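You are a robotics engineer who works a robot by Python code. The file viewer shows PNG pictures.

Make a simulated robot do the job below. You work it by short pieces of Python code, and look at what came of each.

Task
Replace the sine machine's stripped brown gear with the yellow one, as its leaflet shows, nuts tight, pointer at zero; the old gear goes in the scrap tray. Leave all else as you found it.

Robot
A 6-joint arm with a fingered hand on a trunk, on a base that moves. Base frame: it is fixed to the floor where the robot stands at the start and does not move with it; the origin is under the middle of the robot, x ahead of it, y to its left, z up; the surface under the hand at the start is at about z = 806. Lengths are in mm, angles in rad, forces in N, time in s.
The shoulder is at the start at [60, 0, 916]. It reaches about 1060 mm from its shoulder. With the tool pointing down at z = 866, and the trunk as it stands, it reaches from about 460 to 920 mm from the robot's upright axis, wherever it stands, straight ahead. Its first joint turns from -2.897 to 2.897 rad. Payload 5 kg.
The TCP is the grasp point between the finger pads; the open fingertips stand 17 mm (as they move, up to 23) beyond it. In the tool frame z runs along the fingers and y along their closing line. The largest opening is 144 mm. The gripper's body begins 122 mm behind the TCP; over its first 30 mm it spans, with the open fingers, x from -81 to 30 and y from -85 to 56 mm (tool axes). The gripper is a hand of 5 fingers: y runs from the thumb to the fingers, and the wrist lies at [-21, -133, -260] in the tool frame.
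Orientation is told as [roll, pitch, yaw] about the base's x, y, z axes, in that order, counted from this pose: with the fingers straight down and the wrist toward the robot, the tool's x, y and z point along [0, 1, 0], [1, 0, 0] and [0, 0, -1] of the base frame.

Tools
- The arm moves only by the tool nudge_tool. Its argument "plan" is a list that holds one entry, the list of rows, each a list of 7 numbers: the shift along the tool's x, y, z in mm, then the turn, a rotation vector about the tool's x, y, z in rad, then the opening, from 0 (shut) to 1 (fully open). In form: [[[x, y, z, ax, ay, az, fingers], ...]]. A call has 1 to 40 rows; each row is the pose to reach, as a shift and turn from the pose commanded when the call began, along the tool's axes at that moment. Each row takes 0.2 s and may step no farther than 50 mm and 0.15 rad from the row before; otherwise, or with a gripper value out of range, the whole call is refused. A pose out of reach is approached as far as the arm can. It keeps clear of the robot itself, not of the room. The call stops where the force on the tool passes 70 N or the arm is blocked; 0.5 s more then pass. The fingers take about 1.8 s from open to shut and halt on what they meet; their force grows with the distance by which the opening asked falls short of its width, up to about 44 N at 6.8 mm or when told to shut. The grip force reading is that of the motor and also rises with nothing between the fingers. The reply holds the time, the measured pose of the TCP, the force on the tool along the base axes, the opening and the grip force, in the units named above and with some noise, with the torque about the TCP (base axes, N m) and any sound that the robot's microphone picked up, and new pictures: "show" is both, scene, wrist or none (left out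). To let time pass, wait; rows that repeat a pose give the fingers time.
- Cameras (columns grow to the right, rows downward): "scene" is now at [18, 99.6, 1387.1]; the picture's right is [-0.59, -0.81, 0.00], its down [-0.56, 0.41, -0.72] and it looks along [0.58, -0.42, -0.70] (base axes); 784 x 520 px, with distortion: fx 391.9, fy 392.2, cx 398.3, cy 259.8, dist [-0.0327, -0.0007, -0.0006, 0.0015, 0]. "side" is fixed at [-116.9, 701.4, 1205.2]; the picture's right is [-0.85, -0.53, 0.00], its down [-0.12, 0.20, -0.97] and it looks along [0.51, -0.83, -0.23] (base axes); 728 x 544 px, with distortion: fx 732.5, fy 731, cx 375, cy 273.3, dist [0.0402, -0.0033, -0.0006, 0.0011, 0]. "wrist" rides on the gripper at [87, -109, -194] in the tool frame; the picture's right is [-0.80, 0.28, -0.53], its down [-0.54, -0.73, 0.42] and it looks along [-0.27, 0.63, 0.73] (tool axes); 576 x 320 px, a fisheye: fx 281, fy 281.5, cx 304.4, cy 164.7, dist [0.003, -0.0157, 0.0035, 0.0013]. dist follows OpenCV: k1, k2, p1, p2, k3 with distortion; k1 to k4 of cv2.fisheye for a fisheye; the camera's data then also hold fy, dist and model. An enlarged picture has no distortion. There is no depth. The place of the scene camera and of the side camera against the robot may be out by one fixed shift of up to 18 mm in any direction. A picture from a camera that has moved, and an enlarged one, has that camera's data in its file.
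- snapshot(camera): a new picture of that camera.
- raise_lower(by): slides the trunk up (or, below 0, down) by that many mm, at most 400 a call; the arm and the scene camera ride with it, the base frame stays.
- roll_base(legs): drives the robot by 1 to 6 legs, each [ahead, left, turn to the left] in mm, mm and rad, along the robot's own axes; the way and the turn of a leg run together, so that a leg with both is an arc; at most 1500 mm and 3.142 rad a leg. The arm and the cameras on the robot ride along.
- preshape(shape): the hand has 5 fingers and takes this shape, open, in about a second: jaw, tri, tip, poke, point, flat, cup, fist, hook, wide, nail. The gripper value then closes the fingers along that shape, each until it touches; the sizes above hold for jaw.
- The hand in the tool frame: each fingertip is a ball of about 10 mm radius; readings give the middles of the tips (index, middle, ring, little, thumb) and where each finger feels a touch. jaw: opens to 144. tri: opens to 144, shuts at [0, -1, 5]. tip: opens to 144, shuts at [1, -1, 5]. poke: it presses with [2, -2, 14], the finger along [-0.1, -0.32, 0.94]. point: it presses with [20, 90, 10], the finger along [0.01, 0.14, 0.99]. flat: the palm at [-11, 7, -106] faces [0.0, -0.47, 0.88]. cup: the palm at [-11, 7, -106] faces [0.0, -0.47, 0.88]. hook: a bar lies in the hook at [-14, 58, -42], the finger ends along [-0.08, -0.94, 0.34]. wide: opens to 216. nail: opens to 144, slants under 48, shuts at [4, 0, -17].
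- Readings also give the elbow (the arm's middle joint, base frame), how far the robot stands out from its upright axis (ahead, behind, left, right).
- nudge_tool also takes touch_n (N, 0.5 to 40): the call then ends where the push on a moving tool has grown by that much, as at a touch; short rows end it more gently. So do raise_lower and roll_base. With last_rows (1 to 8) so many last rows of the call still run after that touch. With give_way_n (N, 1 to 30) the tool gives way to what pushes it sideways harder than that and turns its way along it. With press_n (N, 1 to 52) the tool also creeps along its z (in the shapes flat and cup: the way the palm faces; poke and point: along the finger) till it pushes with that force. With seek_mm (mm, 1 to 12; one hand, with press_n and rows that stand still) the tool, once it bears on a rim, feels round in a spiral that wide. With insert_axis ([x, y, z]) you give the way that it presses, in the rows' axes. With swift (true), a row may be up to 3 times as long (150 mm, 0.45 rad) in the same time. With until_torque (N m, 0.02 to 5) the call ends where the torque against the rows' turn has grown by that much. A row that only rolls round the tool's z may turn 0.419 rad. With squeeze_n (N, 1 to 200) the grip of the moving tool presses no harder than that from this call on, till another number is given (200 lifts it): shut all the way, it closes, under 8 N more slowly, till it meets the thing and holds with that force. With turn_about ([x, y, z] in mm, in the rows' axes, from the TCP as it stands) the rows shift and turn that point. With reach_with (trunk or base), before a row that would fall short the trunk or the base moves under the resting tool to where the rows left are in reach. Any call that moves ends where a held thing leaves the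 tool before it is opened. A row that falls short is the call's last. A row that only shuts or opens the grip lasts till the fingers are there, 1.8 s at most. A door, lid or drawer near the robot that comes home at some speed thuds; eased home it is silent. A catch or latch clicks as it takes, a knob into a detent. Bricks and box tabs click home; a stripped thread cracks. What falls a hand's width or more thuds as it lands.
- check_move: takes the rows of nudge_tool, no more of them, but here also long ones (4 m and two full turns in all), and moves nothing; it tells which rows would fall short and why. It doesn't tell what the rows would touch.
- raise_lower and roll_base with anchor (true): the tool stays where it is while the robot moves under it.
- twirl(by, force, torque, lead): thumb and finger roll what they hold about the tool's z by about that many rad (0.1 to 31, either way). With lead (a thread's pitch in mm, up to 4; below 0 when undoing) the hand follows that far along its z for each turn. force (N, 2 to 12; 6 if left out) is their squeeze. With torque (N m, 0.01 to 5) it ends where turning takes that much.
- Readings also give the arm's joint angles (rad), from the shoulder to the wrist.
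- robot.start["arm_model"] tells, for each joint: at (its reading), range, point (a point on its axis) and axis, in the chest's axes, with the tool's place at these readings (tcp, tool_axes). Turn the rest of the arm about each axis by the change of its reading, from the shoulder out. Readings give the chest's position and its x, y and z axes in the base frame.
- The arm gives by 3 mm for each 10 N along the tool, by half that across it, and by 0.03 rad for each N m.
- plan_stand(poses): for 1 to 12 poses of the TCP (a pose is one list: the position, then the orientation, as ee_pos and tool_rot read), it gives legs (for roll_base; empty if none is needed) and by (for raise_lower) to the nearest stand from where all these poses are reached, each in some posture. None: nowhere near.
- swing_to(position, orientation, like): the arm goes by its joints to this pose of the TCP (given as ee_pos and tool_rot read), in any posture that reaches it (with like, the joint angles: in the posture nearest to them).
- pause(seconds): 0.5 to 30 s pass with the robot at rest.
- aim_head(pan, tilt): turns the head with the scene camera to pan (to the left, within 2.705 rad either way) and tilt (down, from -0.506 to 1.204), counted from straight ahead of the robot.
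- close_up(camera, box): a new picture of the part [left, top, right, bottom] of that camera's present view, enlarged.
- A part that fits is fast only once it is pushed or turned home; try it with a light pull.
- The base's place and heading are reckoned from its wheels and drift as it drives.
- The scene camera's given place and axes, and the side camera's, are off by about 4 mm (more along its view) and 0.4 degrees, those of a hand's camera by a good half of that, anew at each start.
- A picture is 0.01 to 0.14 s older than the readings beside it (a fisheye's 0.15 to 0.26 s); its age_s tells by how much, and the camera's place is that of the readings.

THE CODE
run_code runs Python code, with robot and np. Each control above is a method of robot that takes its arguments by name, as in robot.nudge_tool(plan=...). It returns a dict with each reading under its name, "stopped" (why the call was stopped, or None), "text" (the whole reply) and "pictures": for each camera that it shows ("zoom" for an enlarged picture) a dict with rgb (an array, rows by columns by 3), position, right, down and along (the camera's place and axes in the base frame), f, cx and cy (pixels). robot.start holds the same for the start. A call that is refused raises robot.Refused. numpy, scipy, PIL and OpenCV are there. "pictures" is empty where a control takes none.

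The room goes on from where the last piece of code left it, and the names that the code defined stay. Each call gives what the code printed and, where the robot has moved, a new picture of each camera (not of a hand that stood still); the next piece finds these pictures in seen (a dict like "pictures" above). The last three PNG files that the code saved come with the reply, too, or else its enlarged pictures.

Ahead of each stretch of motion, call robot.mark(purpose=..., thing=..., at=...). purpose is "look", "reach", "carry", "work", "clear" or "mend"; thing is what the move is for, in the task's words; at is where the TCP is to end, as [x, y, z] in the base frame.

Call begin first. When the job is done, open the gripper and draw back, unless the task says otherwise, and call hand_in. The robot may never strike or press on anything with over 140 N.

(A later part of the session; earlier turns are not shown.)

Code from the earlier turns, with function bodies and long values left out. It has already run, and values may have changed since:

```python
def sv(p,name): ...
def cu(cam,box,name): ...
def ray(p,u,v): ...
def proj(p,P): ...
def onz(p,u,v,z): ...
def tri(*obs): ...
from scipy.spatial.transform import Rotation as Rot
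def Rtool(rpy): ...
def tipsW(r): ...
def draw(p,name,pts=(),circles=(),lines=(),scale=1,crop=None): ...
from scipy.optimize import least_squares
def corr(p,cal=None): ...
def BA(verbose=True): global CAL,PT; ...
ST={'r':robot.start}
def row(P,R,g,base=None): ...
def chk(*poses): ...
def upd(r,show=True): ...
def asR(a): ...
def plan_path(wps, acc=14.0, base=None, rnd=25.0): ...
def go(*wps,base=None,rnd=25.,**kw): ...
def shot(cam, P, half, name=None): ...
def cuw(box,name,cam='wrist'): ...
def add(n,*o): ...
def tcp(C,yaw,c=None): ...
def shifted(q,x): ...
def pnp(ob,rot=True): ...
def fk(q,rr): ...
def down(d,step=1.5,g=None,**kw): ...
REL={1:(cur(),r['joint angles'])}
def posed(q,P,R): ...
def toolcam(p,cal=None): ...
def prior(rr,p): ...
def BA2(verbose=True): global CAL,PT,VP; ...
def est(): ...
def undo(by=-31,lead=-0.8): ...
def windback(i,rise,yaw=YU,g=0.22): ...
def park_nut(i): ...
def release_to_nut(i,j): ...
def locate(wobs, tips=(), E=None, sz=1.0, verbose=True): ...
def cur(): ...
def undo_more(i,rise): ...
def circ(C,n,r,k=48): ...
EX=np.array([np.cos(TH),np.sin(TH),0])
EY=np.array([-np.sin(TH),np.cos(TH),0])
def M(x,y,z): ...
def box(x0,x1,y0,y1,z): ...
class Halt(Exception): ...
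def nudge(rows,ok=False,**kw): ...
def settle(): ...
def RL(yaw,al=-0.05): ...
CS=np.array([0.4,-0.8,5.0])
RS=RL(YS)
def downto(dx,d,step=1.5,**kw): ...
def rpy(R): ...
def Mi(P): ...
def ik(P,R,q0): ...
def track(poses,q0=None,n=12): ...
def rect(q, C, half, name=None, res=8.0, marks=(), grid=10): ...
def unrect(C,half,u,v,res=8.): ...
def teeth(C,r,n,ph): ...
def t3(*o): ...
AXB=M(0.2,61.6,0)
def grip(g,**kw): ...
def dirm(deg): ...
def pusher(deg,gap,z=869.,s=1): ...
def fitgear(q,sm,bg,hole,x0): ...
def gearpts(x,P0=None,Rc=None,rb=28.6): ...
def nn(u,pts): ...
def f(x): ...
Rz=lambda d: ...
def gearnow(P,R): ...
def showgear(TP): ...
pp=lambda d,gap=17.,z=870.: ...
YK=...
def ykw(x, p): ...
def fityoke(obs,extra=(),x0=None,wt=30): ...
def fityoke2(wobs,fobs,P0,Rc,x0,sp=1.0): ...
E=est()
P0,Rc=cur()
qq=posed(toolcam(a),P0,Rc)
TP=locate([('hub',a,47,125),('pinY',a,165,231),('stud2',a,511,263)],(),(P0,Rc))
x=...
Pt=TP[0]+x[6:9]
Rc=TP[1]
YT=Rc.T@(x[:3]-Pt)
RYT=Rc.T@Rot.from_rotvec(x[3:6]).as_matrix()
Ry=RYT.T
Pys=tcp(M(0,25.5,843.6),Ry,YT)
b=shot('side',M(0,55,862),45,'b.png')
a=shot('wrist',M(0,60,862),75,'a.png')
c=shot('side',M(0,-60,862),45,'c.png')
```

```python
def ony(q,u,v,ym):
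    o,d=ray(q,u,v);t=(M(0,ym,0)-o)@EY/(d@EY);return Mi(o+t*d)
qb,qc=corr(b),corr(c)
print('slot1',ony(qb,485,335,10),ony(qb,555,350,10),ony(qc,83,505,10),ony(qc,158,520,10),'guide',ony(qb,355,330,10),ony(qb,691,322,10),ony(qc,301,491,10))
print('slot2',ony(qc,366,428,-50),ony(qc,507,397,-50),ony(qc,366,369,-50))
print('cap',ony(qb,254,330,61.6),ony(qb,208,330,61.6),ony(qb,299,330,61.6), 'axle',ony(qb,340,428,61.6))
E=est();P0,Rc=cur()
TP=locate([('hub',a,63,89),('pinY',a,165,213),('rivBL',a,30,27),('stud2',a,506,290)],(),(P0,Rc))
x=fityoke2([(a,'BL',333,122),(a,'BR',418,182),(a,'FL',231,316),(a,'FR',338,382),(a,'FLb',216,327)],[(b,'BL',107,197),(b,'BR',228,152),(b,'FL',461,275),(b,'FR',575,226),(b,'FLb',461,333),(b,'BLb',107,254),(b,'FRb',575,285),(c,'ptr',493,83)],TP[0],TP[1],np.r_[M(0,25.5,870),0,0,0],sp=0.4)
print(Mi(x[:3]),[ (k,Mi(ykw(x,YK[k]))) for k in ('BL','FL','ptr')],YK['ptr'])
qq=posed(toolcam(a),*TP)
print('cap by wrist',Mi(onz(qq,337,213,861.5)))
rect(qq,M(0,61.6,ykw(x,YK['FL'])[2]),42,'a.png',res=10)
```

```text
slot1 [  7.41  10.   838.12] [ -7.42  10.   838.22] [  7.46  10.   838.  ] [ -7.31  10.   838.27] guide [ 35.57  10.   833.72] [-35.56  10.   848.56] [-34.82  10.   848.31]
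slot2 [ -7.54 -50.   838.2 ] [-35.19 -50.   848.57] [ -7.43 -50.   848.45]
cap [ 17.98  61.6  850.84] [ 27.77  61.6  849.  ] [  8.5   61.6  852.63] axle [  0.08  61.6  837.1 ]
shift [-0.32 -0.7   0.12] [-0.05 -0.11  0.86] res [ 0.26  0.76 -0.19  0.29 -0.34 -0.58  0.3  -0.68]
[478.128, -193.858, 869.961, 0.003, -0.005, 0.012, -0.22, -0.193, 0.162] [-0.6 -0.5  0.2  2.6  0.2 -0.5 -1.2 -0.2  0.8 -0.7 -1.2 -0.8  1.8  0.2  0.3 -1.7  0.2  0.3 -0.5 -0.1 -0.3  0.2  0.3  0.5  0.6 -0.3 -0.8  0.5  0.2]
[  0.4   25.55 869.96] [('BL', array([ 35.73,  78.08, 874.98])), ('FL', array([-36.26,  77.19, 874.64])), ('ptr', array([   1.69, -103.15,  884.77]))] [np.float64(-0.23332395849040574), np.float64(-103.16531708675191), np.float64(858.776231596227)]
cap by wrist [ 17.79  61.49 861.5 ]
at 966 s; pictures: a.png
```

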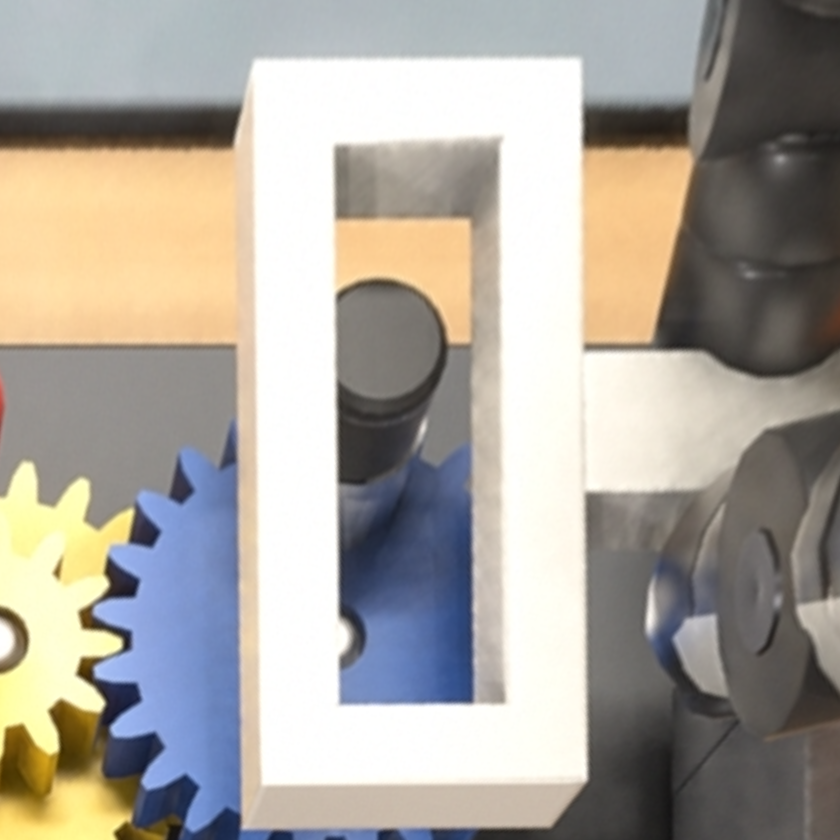

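```python
Pt=TP[0]+x[6:9];OFF=Pt-E[0];Rc=TP[1]
YT=Rc.T@(x[:3]-Pt)
Rn=Rot.from_rotvec([-0.002,0.005,-0.010]).as_matrix()@Rc
Pn=tcp(M(0,25.55,870),Rn,YT)
zs=[0.5,1.8,3.3,5,7,9,11,12.8,14]
r=nudge([row(Pn-[0,0,z],Rn,ST['g'],(Pt,Rc)) for z in zs],touch_n=3)
settle()
b=shot('side',M(0,40,850),45,'b.png');a=shot('wrist',M(0,60,855),75,'a.png');c=shot('side',M(0,-70,855),40,'c.png')
```

```text
t 968.2 pos [476.8, -194.9, 859.9] rot [-0.053, -0.075, -0.025] F [0.1, 0.7, -1.1] Tq [0.01, 0.02, 0.0] w 10.1 gf 35.0 stop None
    fingertips: [[2.0, 14.0, 5.4], [-12.6, -3.5, -83.0], [-36.5, -5.9, -91.9], [-52.0, -8.6, -99.9], [2.3, -13.0, 2.8]]
    touch: [[2.6, 7.8, 4.8], -, -, -, [1.8, -5.8, 4.5]]
    joints allow a turn about the tool's z of: [0.175, -1.571]
settled [ 475.74 -195.29  859.46] mean F [-0.01, 0.18, -0.57]
at 969 s; pictures: scene, wrist, side, b.png, a.png, c.png
```

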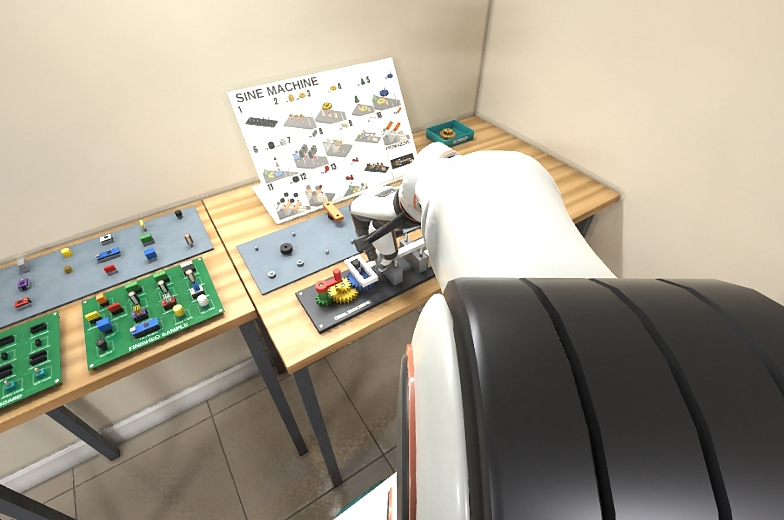

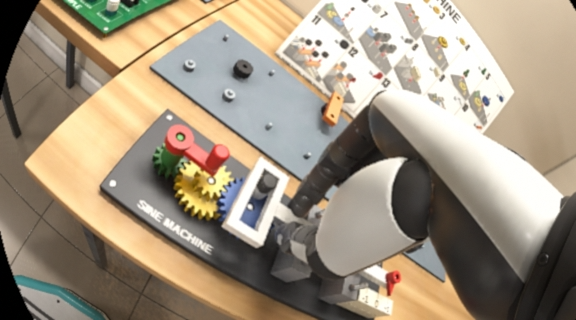

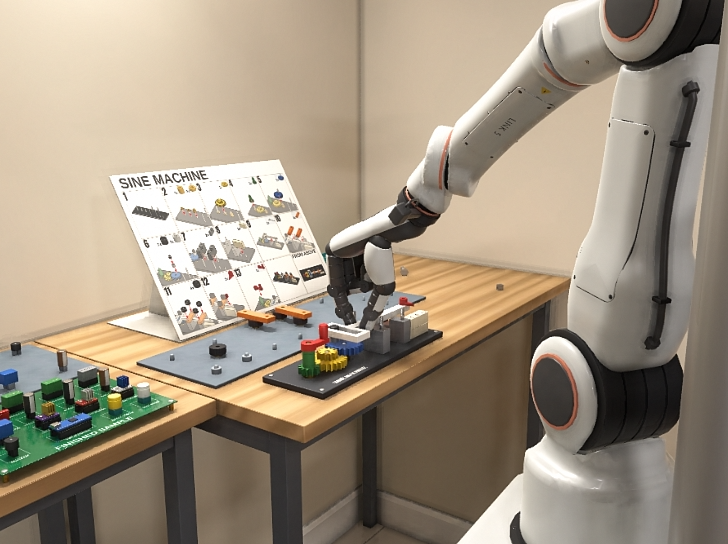

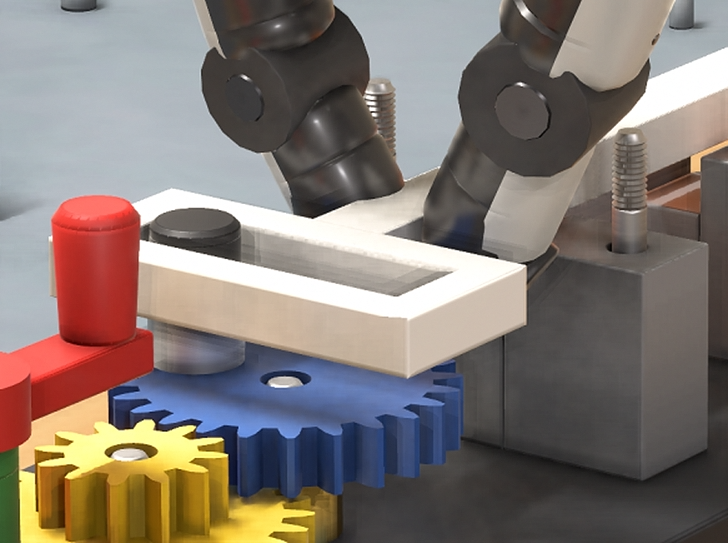

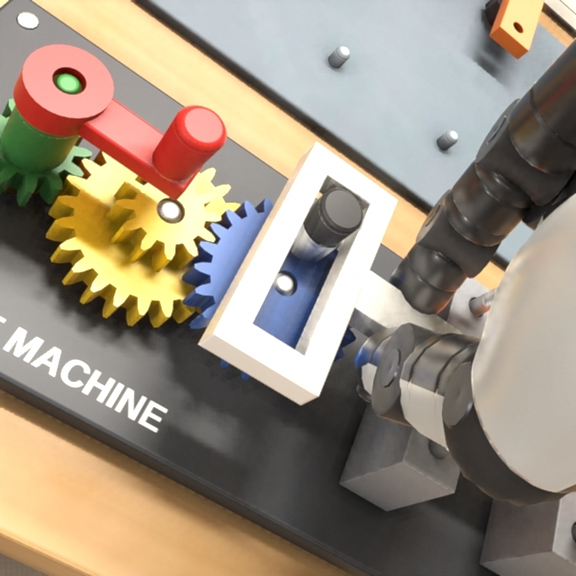

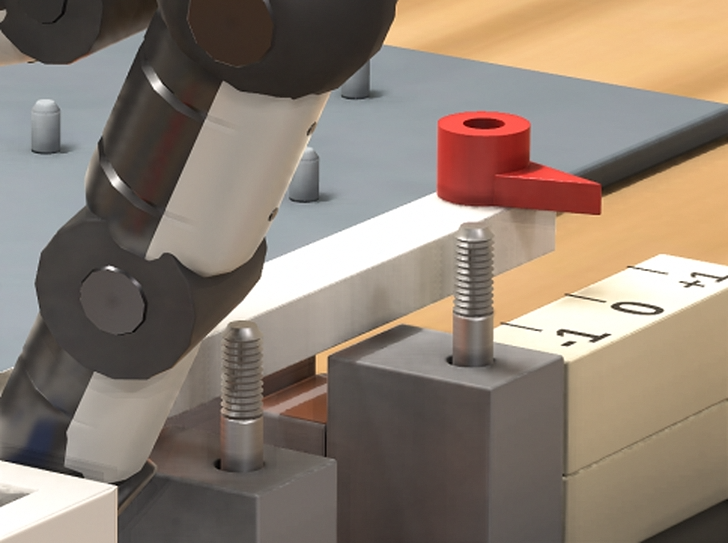

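```python
YK['ptr'][0]=0.
E=est();P0,Rc=cur()
TP=locate([('hub',a,68,80),('pinY',a,171,209),('rivBL',a,28,20),(np.r_[AXB[:2],836.8],a,285,283)],(),(P0,Rc))
x=fityoke2([(a,'BL',317,141),(a,'BR',398,200),(a,'FL',216,329),(a,'FR',320,395),(a,'FLb',200,343)],[(b,'BR',171,188),(b,'FL',408,319),(b,'FR',526,266),(b,'FLb',408,378),(b,'FRb',526,324),(c,'ptr',483,123)],TP[0],TP[1],np.r_[M(0,25.5,855),0,0,0],sp=0.4)
print(Mi(x[:3]),[ (k,Mi(ykw(x,YK[k]))) for k in ('BL','FL','ptr')])
print([Mi(ykw(x,[0,y,838.3])) for y in (10,-10,-50,-70)])
qc=corr(c)
draw(qc,'c.png',lines=[[ykw(x,[-7,40,838.3]),ykw(x,[-7,-110,838.3])],[ykw(x,[-7,40,848.3]),ykw(x,[-7,-110,848.3])],[M(-7.4,10,848.5),M(-7.4,-10,848.5)],[M(-7.4,-50,848.5),M(-7.4,-70,848.5)]],scale=1.5)
```

```text
shift [ 0.57  0.71 -0.05] [ 0.22 -0.09  0.18] res [ 0.41  0.39 -0.47  0.12 -0.18 -0.35  0.12 -0.31]
[476.998, -193.297, 854.878, -0.005, 0.005, -0.0, -0.222, -0.152, 0.072] [-0.6 -0.4  0.1  0.8  0.2  0.  -1.4 -0.4  2.1 -0.2 -0.9  0.1  0.3  0.2  0.9 -0.3 -0.6 -0.5 -0.6 -0.   0.2 -0.3  0.   0.5  0.1]
[ -0.75  26.06 854.88] [('BL', array([ 35.29,  78.17, 859.15])), ('FL', array([-36.71,  78.2 , 859.48])), ('ptr', array([  -0.73, -102.52,  870.7 ]))]
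[array([ -0.78,  10.54, 849.66]), array([ -0.79,  -9.46, 849.76]), array([ -0.8 , -49.46, 849.95]), array([ -0.81, -69.46, 850.05])]
at 969 s; pictures: c.png
```

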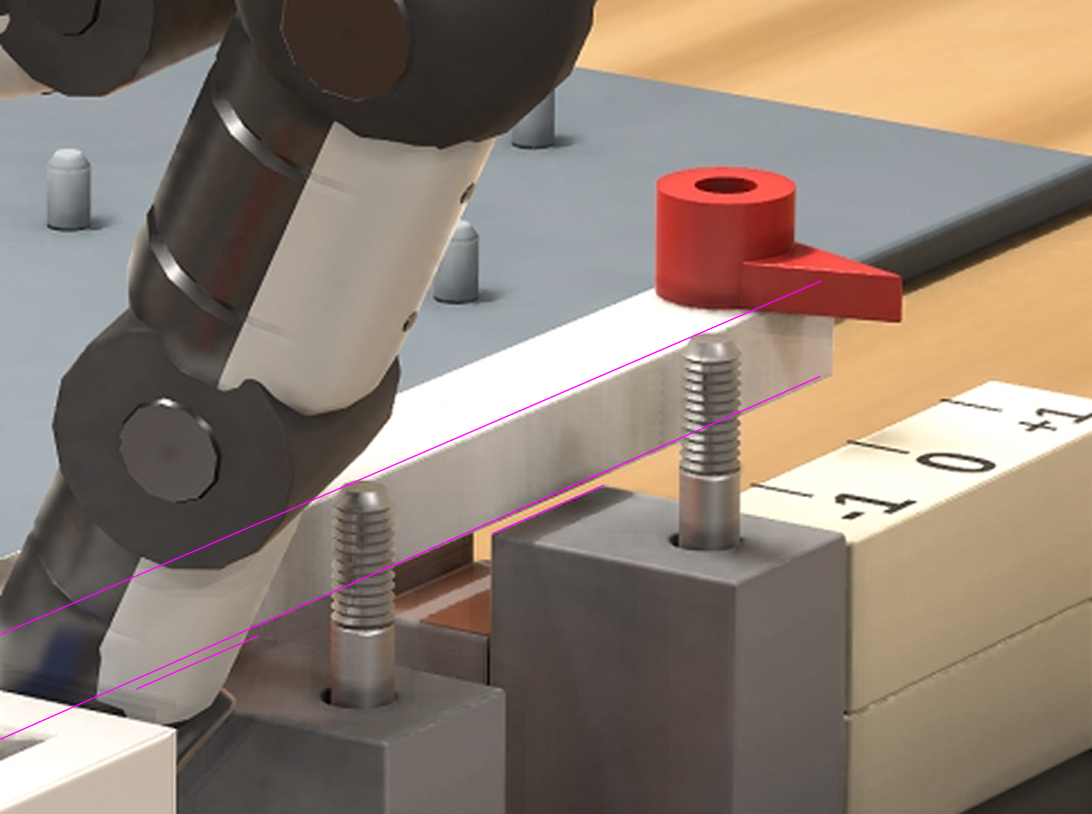

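```python
Pt=TP[0]+x[6:9];OFF=Pt-E[0];Rc=TP[1]
d=0.8*EX-0.45*EY
zs=[0,0.3,1,2,3,4.3,5.7,7.1,8.5,9.8,11,12,12.6]
r=nudge([row(Pt+d-[0,0,z],Rc,ST['g'],(Pt,Rc)) for z in zs],touch_n=3.5)
settle()
b=shot('side',M(0,40,845),45,'b.png');a=shot('wrist',M(0,50,848),75,'a.png');c=shot('side',M(0,-70,850),40,'c.png')
```

```text
t 971.6 pos [476.8, -196.7, 847.9] rot [-0.053, -0.075, -0.025] F [0.1, -0.2, -0.1] Tq [0.0, 0.01, 0.01] w 10.1 gf 34.4 stop None
    fingertips: [[2.0, 14.0, 5.4], [-12.6, -3.5, -83.0], [-36.5, -5.9, -91.9], [-52.0, -8.6, -99.9], [2.3, -13.0, 2.8]]
    touch: [[1.6, 8.7, 5.0], -, -, -, [1.5, -6.0, 4.5]]
    joints allow a turn about the tool's z of: [0.175, -1.571]
settled [ 476.58 -196.09  847.6 ] mean F [0.37, -0.58, 0.66]
at 972 s; pictures: scene, wrist, side, b.png, a.png, c.png
```

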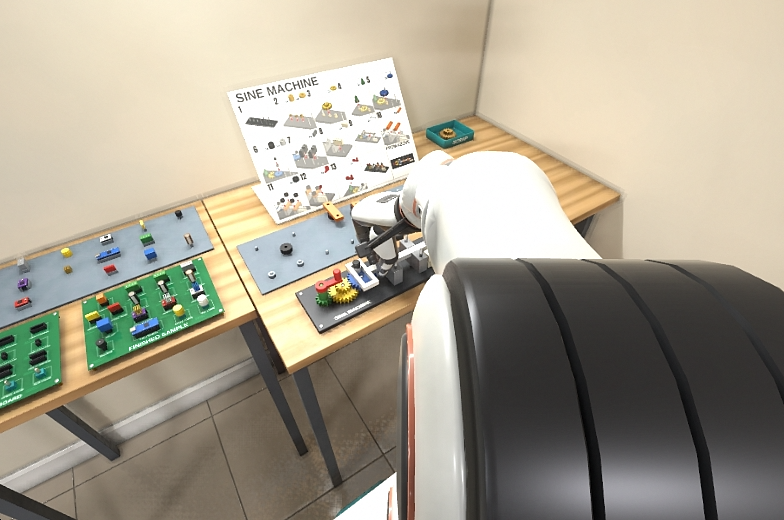

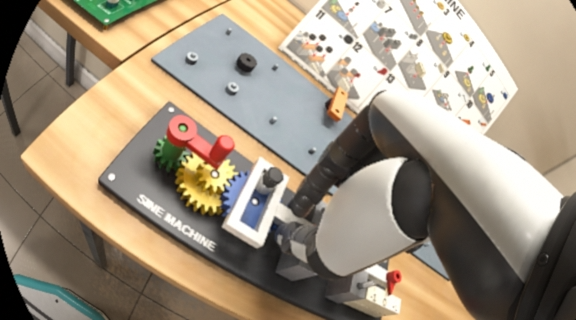

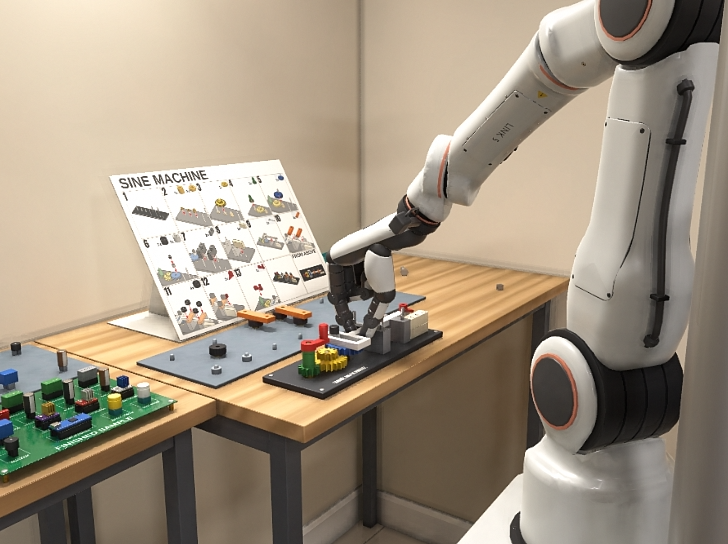

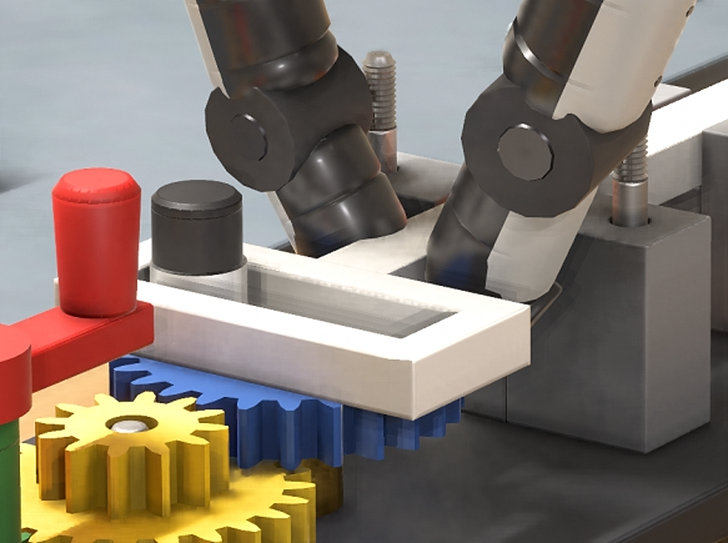

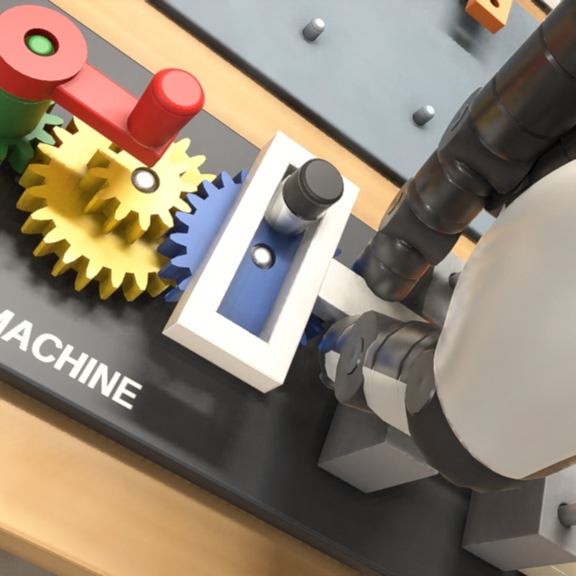

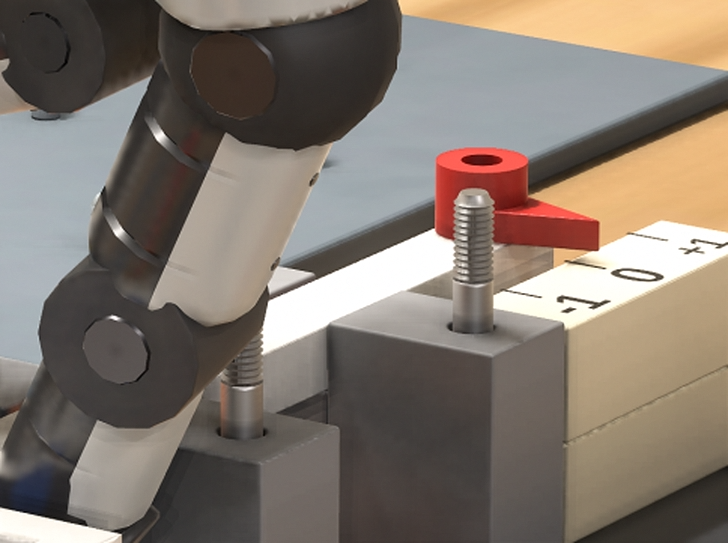

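```python
qc=corr(c);qb=corr(b)
print('ptr',ony(qc,481,159,-103.1),'FL',ony(qb,412,362,77.6))
b=shot('side',[690,-248,830],50,'b.png')
qb=corr(b)
SH={'s1':(np.array([732.2,-221,830.9]),np.array([680.9,-219,830.9])),'s2':(np.array([694.6,-278.9,830.9]),np.array([642.6,-272.8,830.9]))}
draw(qb,'b.png',pts=[p for v in SH.values() for p in v],scale=1.4)
c=shot('scene',[690,-248,830],60);draw(corr(c),'c.png',pts=[p for v in SH.values() for p in v])
print(REL['s1'],REL['s2'])
```

```text
ptr [  -0.01 -103.1   859.6 ] FL [-37.14  77.6  847.54]
(array([ 725.48, -221.31,  832.82]), array([[ 1.  , -0.04, -0.01],
       [-0.04, -1.  , -0.05],
       [-0.  ,  0.05, -1.  ]])) (array([ 687.92, -278.63,  833.66]), array([[ 0.99, -0.11, -0.  ],
       [-0.11, -0.99, -0.05],
       [ 0.  ,  0.05, -1.  ]]))
at 972 s; pictures: b.png, c.png
```

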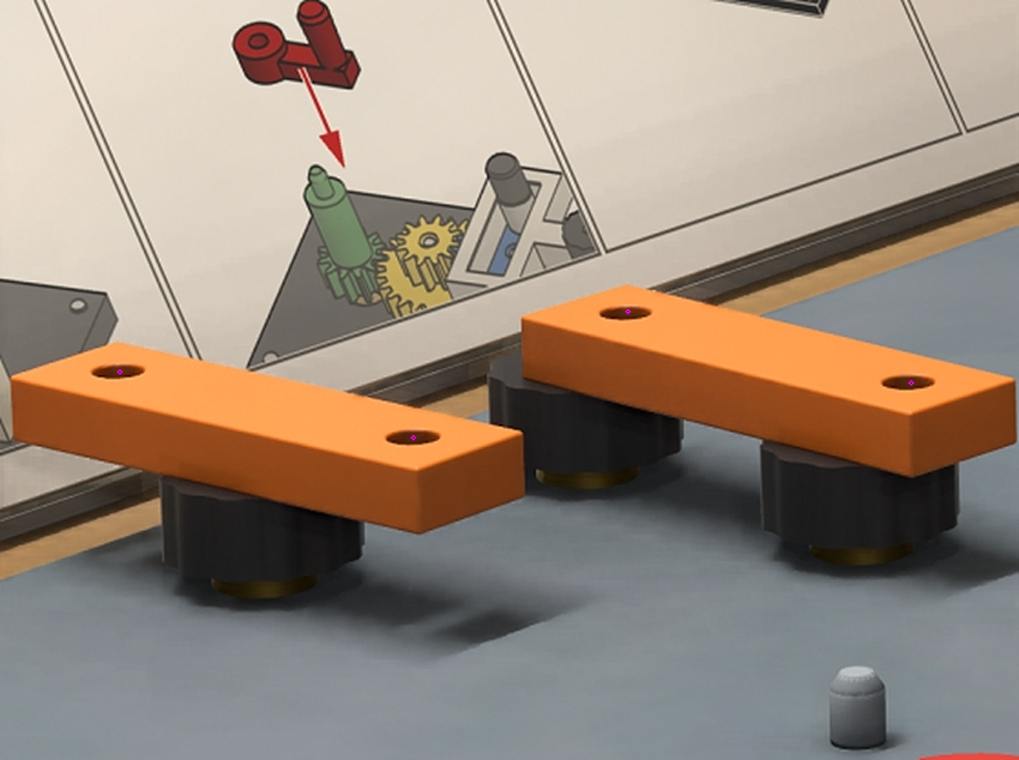

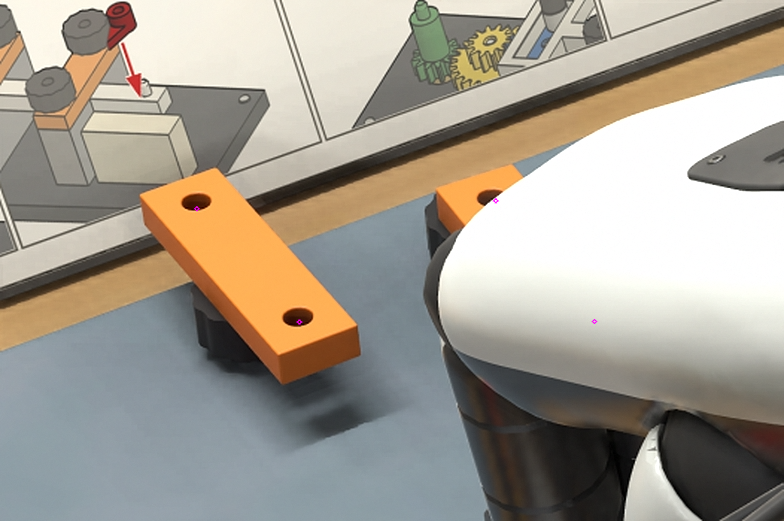

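```python
def strapgrasp(hb,hf,off=19.,dz=-3.7):
    u=(hb-hf)/np.linalg.norm(hb-hf);yaw=np.arctan2(u[1],u[0])-np.pi/2
    R=RL(yaw);return tcp((hb+hf)/2+off*u+[0,0,dz],R,CS),R
Ps,Rs=strapgrasp(*SH['s1']);print(Ps,rpy(Rs))
P0,Rc=cur()
robot.mark(purpose='clear',thing='yoke',at=[float(P0[0]),float(P0[1]),890])
grip(0.17)
robot.mark(purpose='reach',thing='left strap',at=[float(v) for v in Ps])
P0,Rc=cur()
wp=((P0+[0,0,40],None,None,13),(P0+[35,0,60],None,None,24),(Ps+[-25,0,55],Rs,0.21,32),(Ps+[0,0,22],Rs,0.21,14))
rows=plan_path(wp,rnd=16);t=robot.check_move(plan=[rows])['text'];print(len(rows),t)
if t.startswith('every row'):
    nudge(rows);settle()
    b=shot('side',Ps+[-15,0,8],50,'b.png');a=shot('wrist',Ps+[-15,0,0],70,'a.png')
    P0,Rc=cur();qq=posed(toolcam(a),P0,Rc);print([proj(qq,p) for v in SH.values() for p in v])
```

```text
[ 725.11 -221.27  832.23] [ 0.   -0.05 -1.61]
t 973.6 pos [476.8, -196.8, 847.8] rot [-0.053, -0.076, -0.024] F [0.1, -0.8, -0.1] Tq [-0.02, 0.01, 0.02] w 26.6 gf 0.0 stop None
    mean force: [-0.02, -0.04, 0.05]
    fingertips: [[1.6, 22.0, 4.6], [-11.2, -5.7, -68.3], [-36.2, -10.5, -79.3], [-51.2, -11.6, -87.8], [1.2, -23.1, 4.1]]
    joints allow a turn about the tool's z of: [0.175, -1.571]
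25 every row is in reach
fingertips at the last pose, as now bent (base frame): [[726.0, -243.0, 850.0], [715.0, -211.0, 921.0], [691.0, -206.0, 932.0], [676.0, -203.0, 941.0], [728.0, -198.0, 849.0]]
t 979.5 pos [727.4, -221.8, 853.8] rot [-0.001, -0.047, -1.611] F [-0.1, 0.5, 0.2] Tq [0.03, -0.03, 0.0] w 31.0 gf 0.0 stop None
    fingertips: [[-0.3, 24.7, 5.5], [-12.5, -5.0, -67.3], [-36.2, -10.5, -79.3], [-51.5, -12.0, -88.1], [0.9, -25.9, 4.5]]
    joints allow a turn about the tool's z of: [0.524, -2.793]
settled [ 724.85 -221.92  853.26] mean F [0.12, -0.1, -0.08]
[array([215.85, 218.95]), array([368.65, 308.21]), array([369.67, 111.39]), array([492.09, 203.22])]
at 980 s; pictures: scene, wrist, side, b.png, a.png
```

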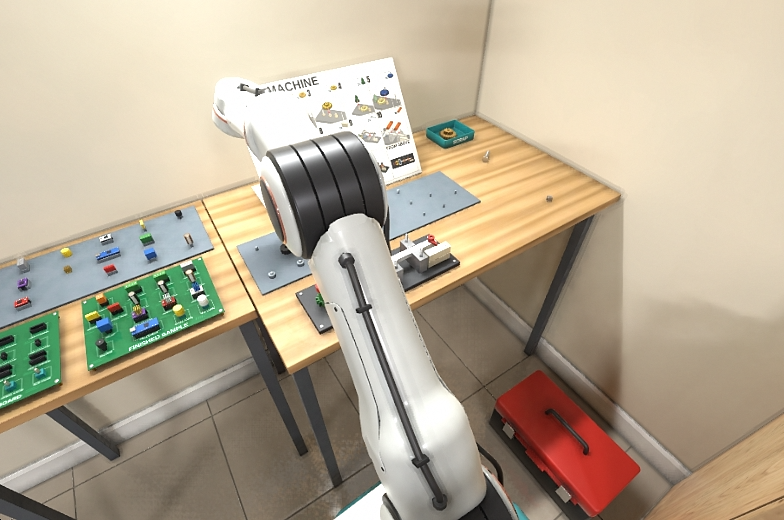

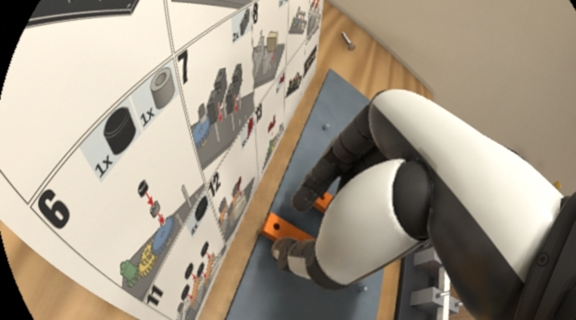

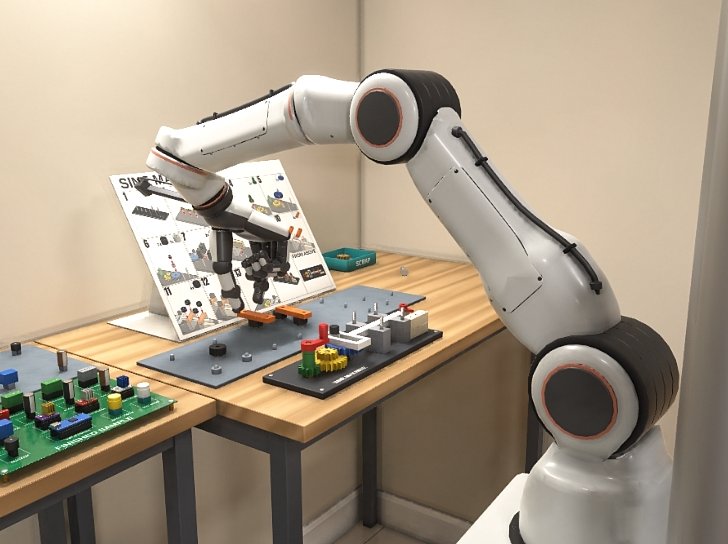

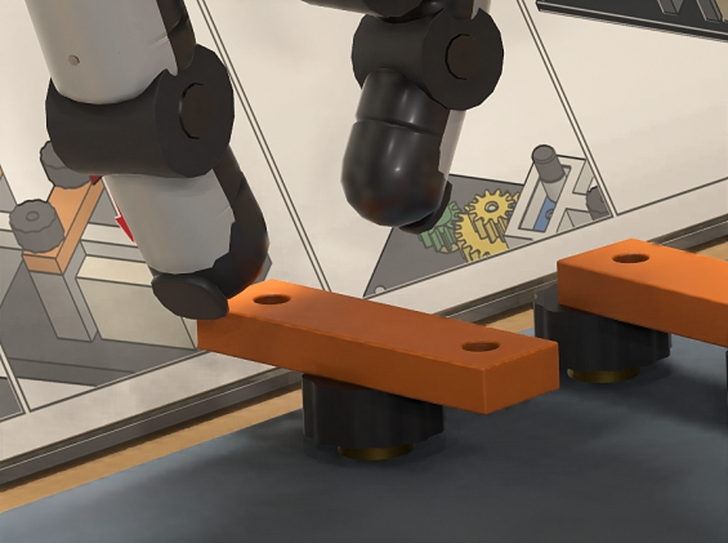

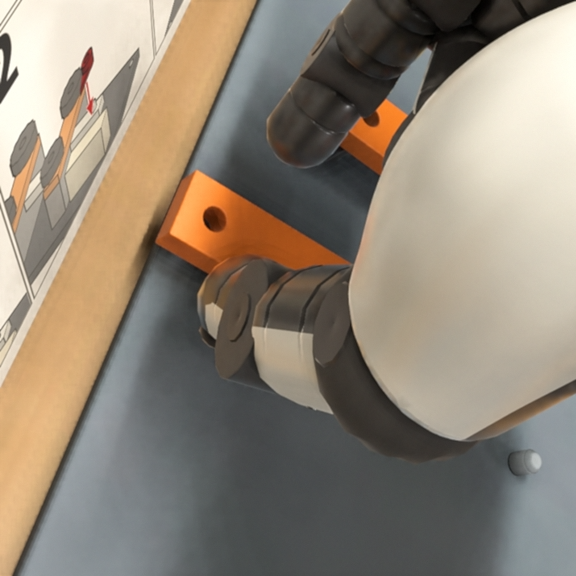

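```python
E=est();TP=locate([(SH['s1'][0],a,214.5,218.5)],(),(P0,Rc));OFF=TP[0]-E[0]
go((Ps+[0,0,5],Rs,None,7))
P0,Rc=cur();print(P0)
downto((Ps-P0)[:2]*0.7,P0[2]-Ps[2],1.7,touch_n=2.5)
grip(0.0,squeeze_n=22)
Pss=tcp(M(19,0,852.8),RS,CS)
robot.mark(purpose='carry',thing='left strap',at=[float(v) for v in Pss])
P0,Rc=cur()
go((P0+[0,0,8],None,None,3),(P0+[-6,0,30],None,None,10))
settle();upd(ST['r'])
b=shot('side',Ps+[-22,0,25],50,'b.png');a=shot('wrist',Ps+[-15,0,28],55,'a.png')
```

```text
shift [-0.38 -0.05  0.03] [-0.  0. -0.] res [0.03 0.  ]
t 981.1 pos [727.3, -222.2, 837.0] rot [-0.001, -0.047, -1.611] F [-0.1, -0.5, -0.5] Tq [0.01, -0.03, -0.01] w 31.0 gf 0.1 stop None
    fingertips: [[-0.3, 24.7, 5.5], [-12.5, -5.0, -67.3], [-36.2, -10.5, -79.3], [-51.5, -12.0, -88.1], [0.9, -25.9, 4.5]]
    joints allow a turn about the tool's z of: [0.524, -1.222]
[ 725.51 -221.36  837.73]
t 982.2 pos [727.7, -221.4, 832.2] rot [-0.001, -0.047, -1.611] F [0.3, -0.2, -0.7] Tq [-0.01, -0.02, -0.03] w 31.0 gf 0.1 stop None
    fingertips: [[-0.3, 24.7, 5.5], [-12.5, -5.0, -67.3], [-36.2, -10.5, -79.3], [-51.5, -12.0, -88.1], [0.9, -25.9, 4.5]]
    joints allow a turn about the tool's z of: [0.698, -1.222]
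t 983.7 pos [727.7, -221.3, 832.3] rot [-0.001, -0.047, -1.611] F [0.2, -0.3, -0.2] Tq [0.0, 0.03, 0.0] w 18.5 gf 22.1 stop None
    mean force: [0.02, 0.24, 0.21]
    fingertips: [[1.2, 18.4, 4.4], [-11.6, -5.2, -75.9], [-36.4, -9.3, -85.6], [-51.5, -10.0, -94.7], [0.0, -17.3, 3.8]]
    touch: [[0.2, 11.3, 5.6], -, -, -, [-1.0, -8.9, 4.8]]
    joints allow a turn about the tool's z of: [0.698, -1.222]
t 985.4 pos [721.7, -219.7, 863.3] rot [0.001, -0.047, -1.611] F [0.0, 0.2, 0.4] Tq [-0.03, -0.01, -0.01] w 18.5 gf 22.7 stop None
    fingertips: [[1.2, 18.4, 4.4], [-11.9, -3.2, -82.6], [-34.8, -5.3, -93.1], [-51.5, -7.0, -100.4], [0.0, -17.3, 3.8]]
    touch: [[0.7, 10.8, 5.2], -, -, -, [-0.2, -8.4, 4.0]]
    joints allow a turn about the tool's z of: [0.524, -2.967]
settled [ 719.12 -220.09  862.68] mean F [0.07, -0.09, -0.29]
t 985.9 pos [721.6, -219.7, 863.1] rot [-0.001, -0.047, -1.611] F [1.0, -1.0, 0.0] Tq [-0.02, 0.0, 0.02] w 18.5 gf 22.3 stop None
    mean force: [0.07, -0.09, -0.29]
    fingertips: [[1.2, 18.4, 4.4], [-11.9, -3.2, -82.6], [-34.8, -5.3, -93.1], [-51.5, -7.0, -100.4], [0.0, -17.3, 3.8]]
    touch: [[0.9, 10.8, 5.9], -, -, -, [-0.4, -8.9, 4.2]]
at 986 s; pictures: scene, wrist, side, b.png, a.png
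```

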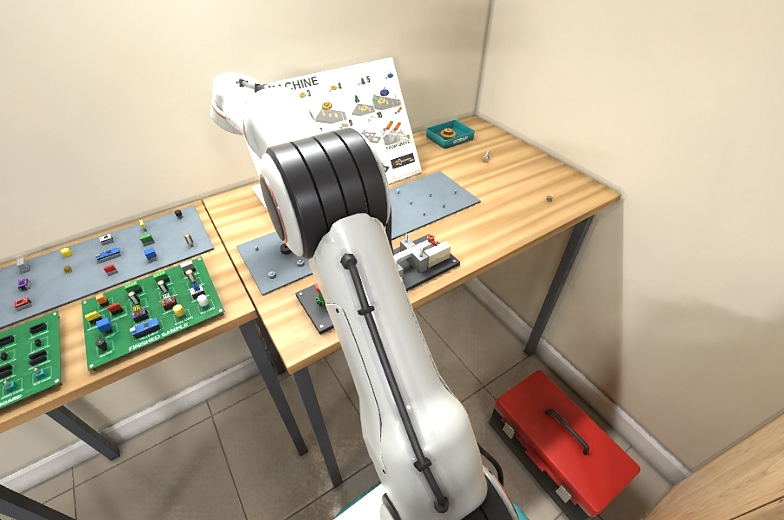

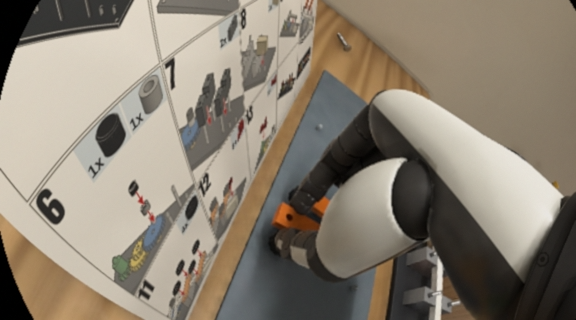

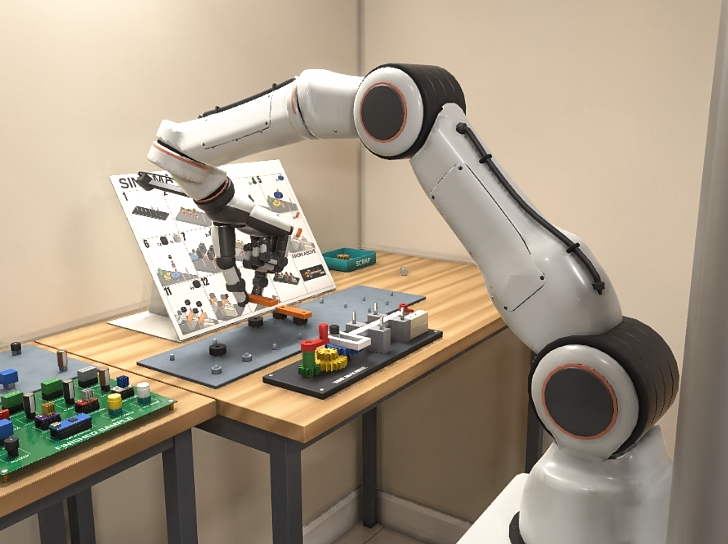

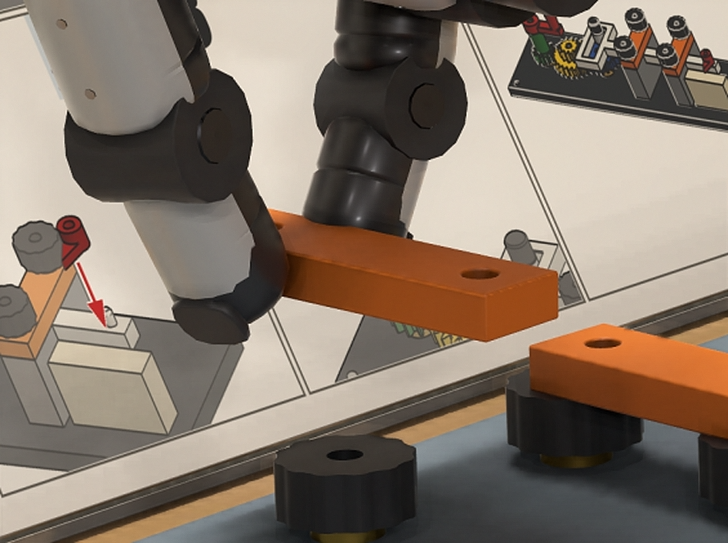

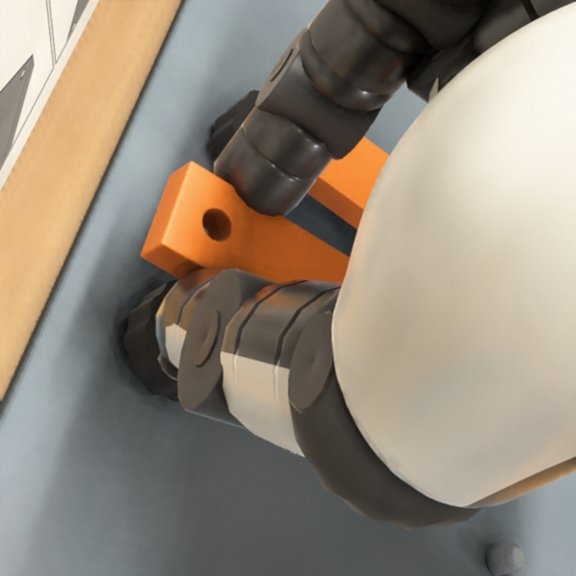

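```python
P0,Rc=cur()
go((P0+[-40,0,32],None,None,18),(Pss+[30,0,44],RS,None,28),(Pss+[0,0,38],RS,None,14),(Pss+[0,0,25],RS,None,7),rnd=14)
settle();upd(ST['r'])
b=shot('side',M(0,0,866),42,'b.png');a=shot('wrist',M(15,0,868),55,'a.png');c=shot('scene',M(0,0,866),45,'c.png')
```

```text
t 989.1 pos [497.2, -220.0, 884.1] rot [-0.003, -0.056, -1.608] F [0.0, -0.5, 0.6] Tq [-0.02, 0.02, -0.02] w 18.5 gf 22.3 stop None
    fingertips: [[1.2, 18.4, 4.4], [-11.9, -3.2, -82.6], [-36.9, -5.9, -92.8], [-51.5, -7.0, -100.4], [0.9, -17.2, 4.3]]
    touch: [[0.9, 11.2, 5.1], -, -, -, [1.2, -9.0, 3.6]]
    joints allow a turn about the tool's z of: [2.618, -1.047]
settled [ 494.85 -220.04  882.91] mean F [0.08, 0.24, -0.27]
t 989.6 pos [497.2, -220.0, 884.4] rot [-0.003, -0.056, -1.608] F [0.5, -0.4, 0.4] Tq [0.0, -0.04, -0.02] w 18.5 gf 21.9 stop None
    mean force: [0.08, 0.24, -0.27]
    fingertips: [[1.2, 18.4, 4.4], [-11.9, -3.2, -82.6], [-36.9, -5.9, -92.8], [-51.5, -7.0, -100.4], [0.9, -17.2, 4.3]]
    touch: [[1.0, 10.0, 5.0], -, -, -, [0.8, -8.6, 4.3]]
at 990 s; pictures: scene, wrist, side, b.png, a.png, c.png
```

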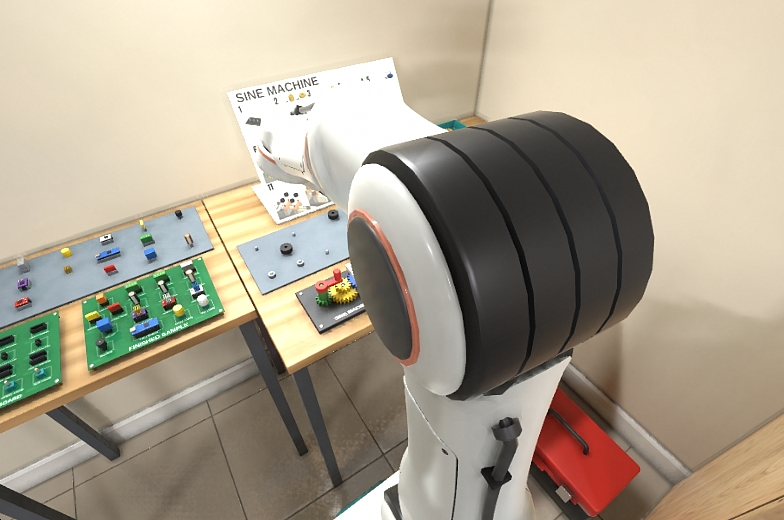

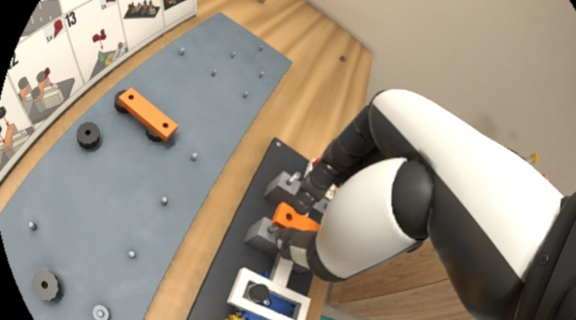

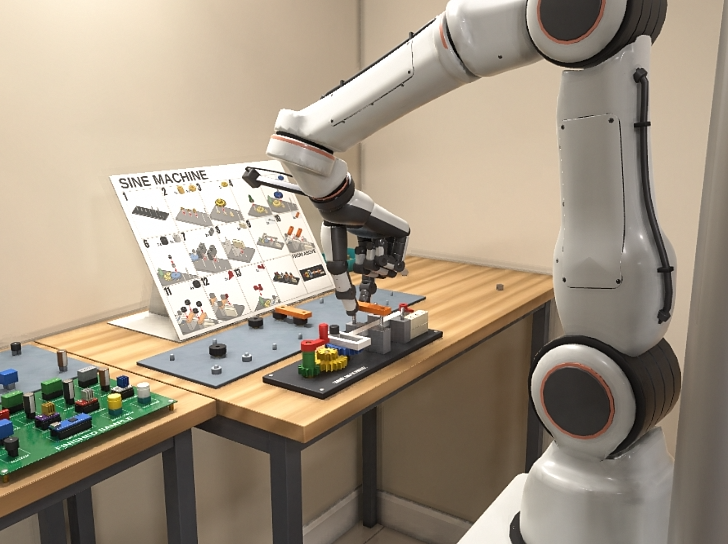

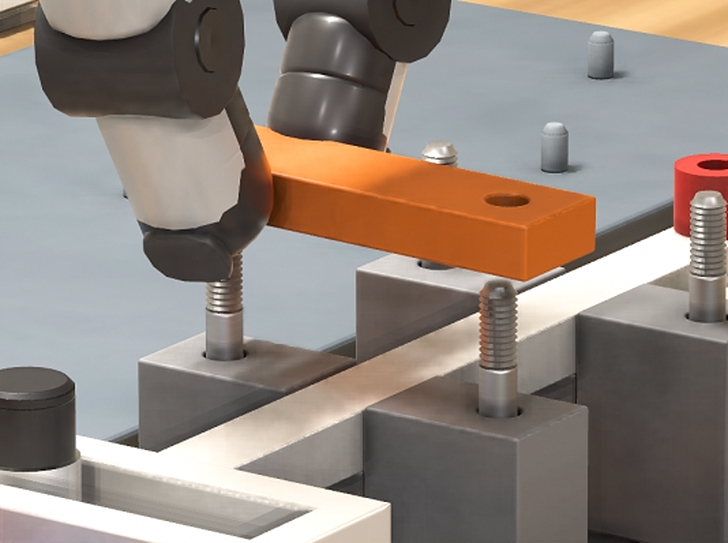

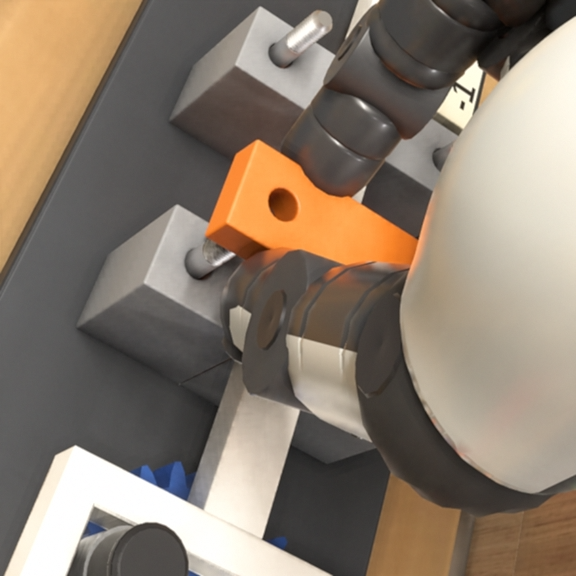

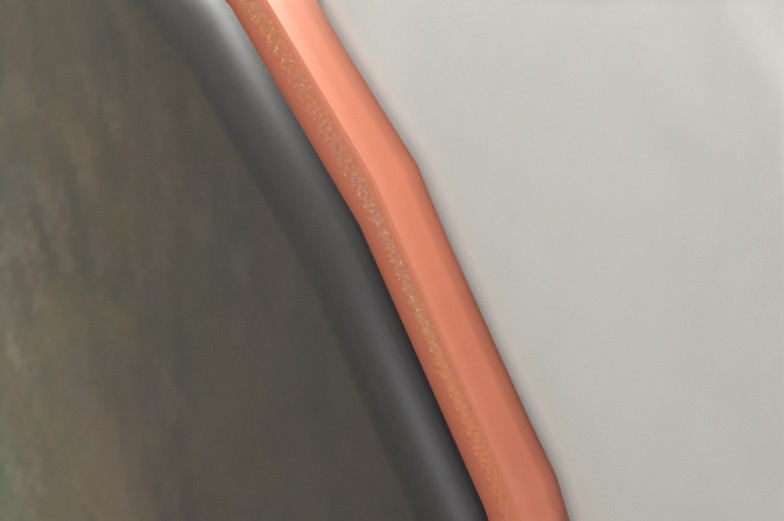

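```python
def sw(x,p): return x[:3]+Rot.from_rotvec(x[3:6]).as_matrix()@(p[0]*EX+p[1]*EY+np.array([0,0,p[2]]))
def fitstrap(wobs,fobs,lm,P0,Rc,x0,wl=(),fl=()):
    def res(q,X,uv): return list((proj(q,X)-uv)/q['f']*np.linalg.norm(X-q['position'])/0.25)
    def lres(q,A,B,uv):
        pa,pb=proj(q,A),proj(q,B);n=np.array([pa[1]-pb[1],pb[0]-pa[0]]);n/=np.linalg.norm(n)
        return [n@(uv-pa)/q['f']*np.linalg.norm(A-q['position'])/0.25]
    def f(x):
        R=Rot.from_rotvec(x[9:12]).as_matrix()@Rc
        r=list(x[6:9]/[2,2,1])+list(x[9:12]/.002)+[(x[12]-35.6)/.3]
        L=lambda p:(np.sign(p[0])*x[12] if abs(p[0])>30 else p[0],p[1],p[2])
        for pic,X,u,v in lm: r+=res(posed(toolcam(pic),P0+x[6:9],R),X,[u,v])
        for pic,p,u,v in wobs: r+=res(posed(toolcam(pic),P0+x[6:9],R),sw(x,L(p)),[u,v])
        for pic,p,u,v in fobs: r+=res(corr(pic),sw(x,L(p)),[u,v])
        for pic,(y,z),u,v in wl: r+=lres(posed(toolcam(pic),P0+x[6:9],R),sw(x,(-30,y,z)),sw(x,(30,y,z)),np.array([u,v]))
        for pic,(y,z),u,v in fl: r+=lres(corr(pic),sw(x,(-30,y,z)),sw(x,(30,y,z)),np.array([u,v]))
        return np.array(r)
    o=least_squares(f,np.r_[x0,np.zeros(6),35.6],x_scale=[1,1,1,.01,.01,.01,1,1,1,.002,.002,.002,1]);x=o.x
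    print(np.round(x,3).tolist(),np.round(o.fun,1));print('holes (bottom)',Mi(sw(x,(26,0,-8))),Mi(sw(x,(-26,0,-8))));return x
E=est();P0,Rc=cur()
print([ (k,Mi(PT[k]),proj(corr(b),PT[k])) for k in ('stud1','stud2','stud3','stud4')])
x=fitstrap([(a,(26,0,0),283,204),(a,(36,-10,0),258,140),(a,(36,10,0),226,223),(a,(36,-10,-8),236,154),(a,(36,10,-8),205,235)],
 [(b,(-26,0,0),507,200),(b,(-36,10,0),526,226),(b,(-36,-10,0),595,197),(b,(-36,10,-8),526,282),(b,(-36,-10,-8),595,252)],
 [(a,PT['stud4'],322,21),(a,M(35.5,-10,848.5),178,205),(a,M(35.5,10,848.5),146,281),(a,M(35.5,-70,848.5),261,7),(a,M(35.5,-50,848.5),235,67)],P0,Rc,np.r_[M(0,0,881),0,0,0],
 wl=[(a,(-10,0),418,240)],fl=[(b,(10,0),273,173),(b,(10,-8),270,225),(b,(-10,0),256,126)])
```

```text
[('stud1', array([-25.93,  -0.  , 868.9 ]), array([498.16, 283.62])), ('stud2', array([ 25.93,   0.  , 868.9 ]), array([224.08, 228.18])), ('stud3', array([-25.99, -60.02, 868.9 ]), array([709.3 , 194.35])), ('stud4', array([ 25.8 , -59.85, 868.9 ]), array([440.97, 143.55]))]
[476.439, -221.415, 881.904, 0.008, -0.022, 0.011, 0.208, -0.288, 1.858, -0.002, -0.0, -0.002, 35.711] [ 0.1 -0.1  1.9 -0.9 -0.2 -0.9  0.4  2.1  0.3 -0.1 -1.7 -1.5  1.3 -0.1  0.   0.7 -0.6 -0.8  0.3 -0.8 -0.7  0.1 -0.   0.6 -0.4  0.3  0.9  0.7  1.3
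 -0.3  1.4  1.2  1.2 -1.3 -1.8  0.2 -1.8  0.3  0.3 -1.3  0.2]
holes (bottom) [ 26.04  -1.71 874.46] [-25.94  -2.26 873.35]
at 990 s; pictures: none, as the robot has not moved
```

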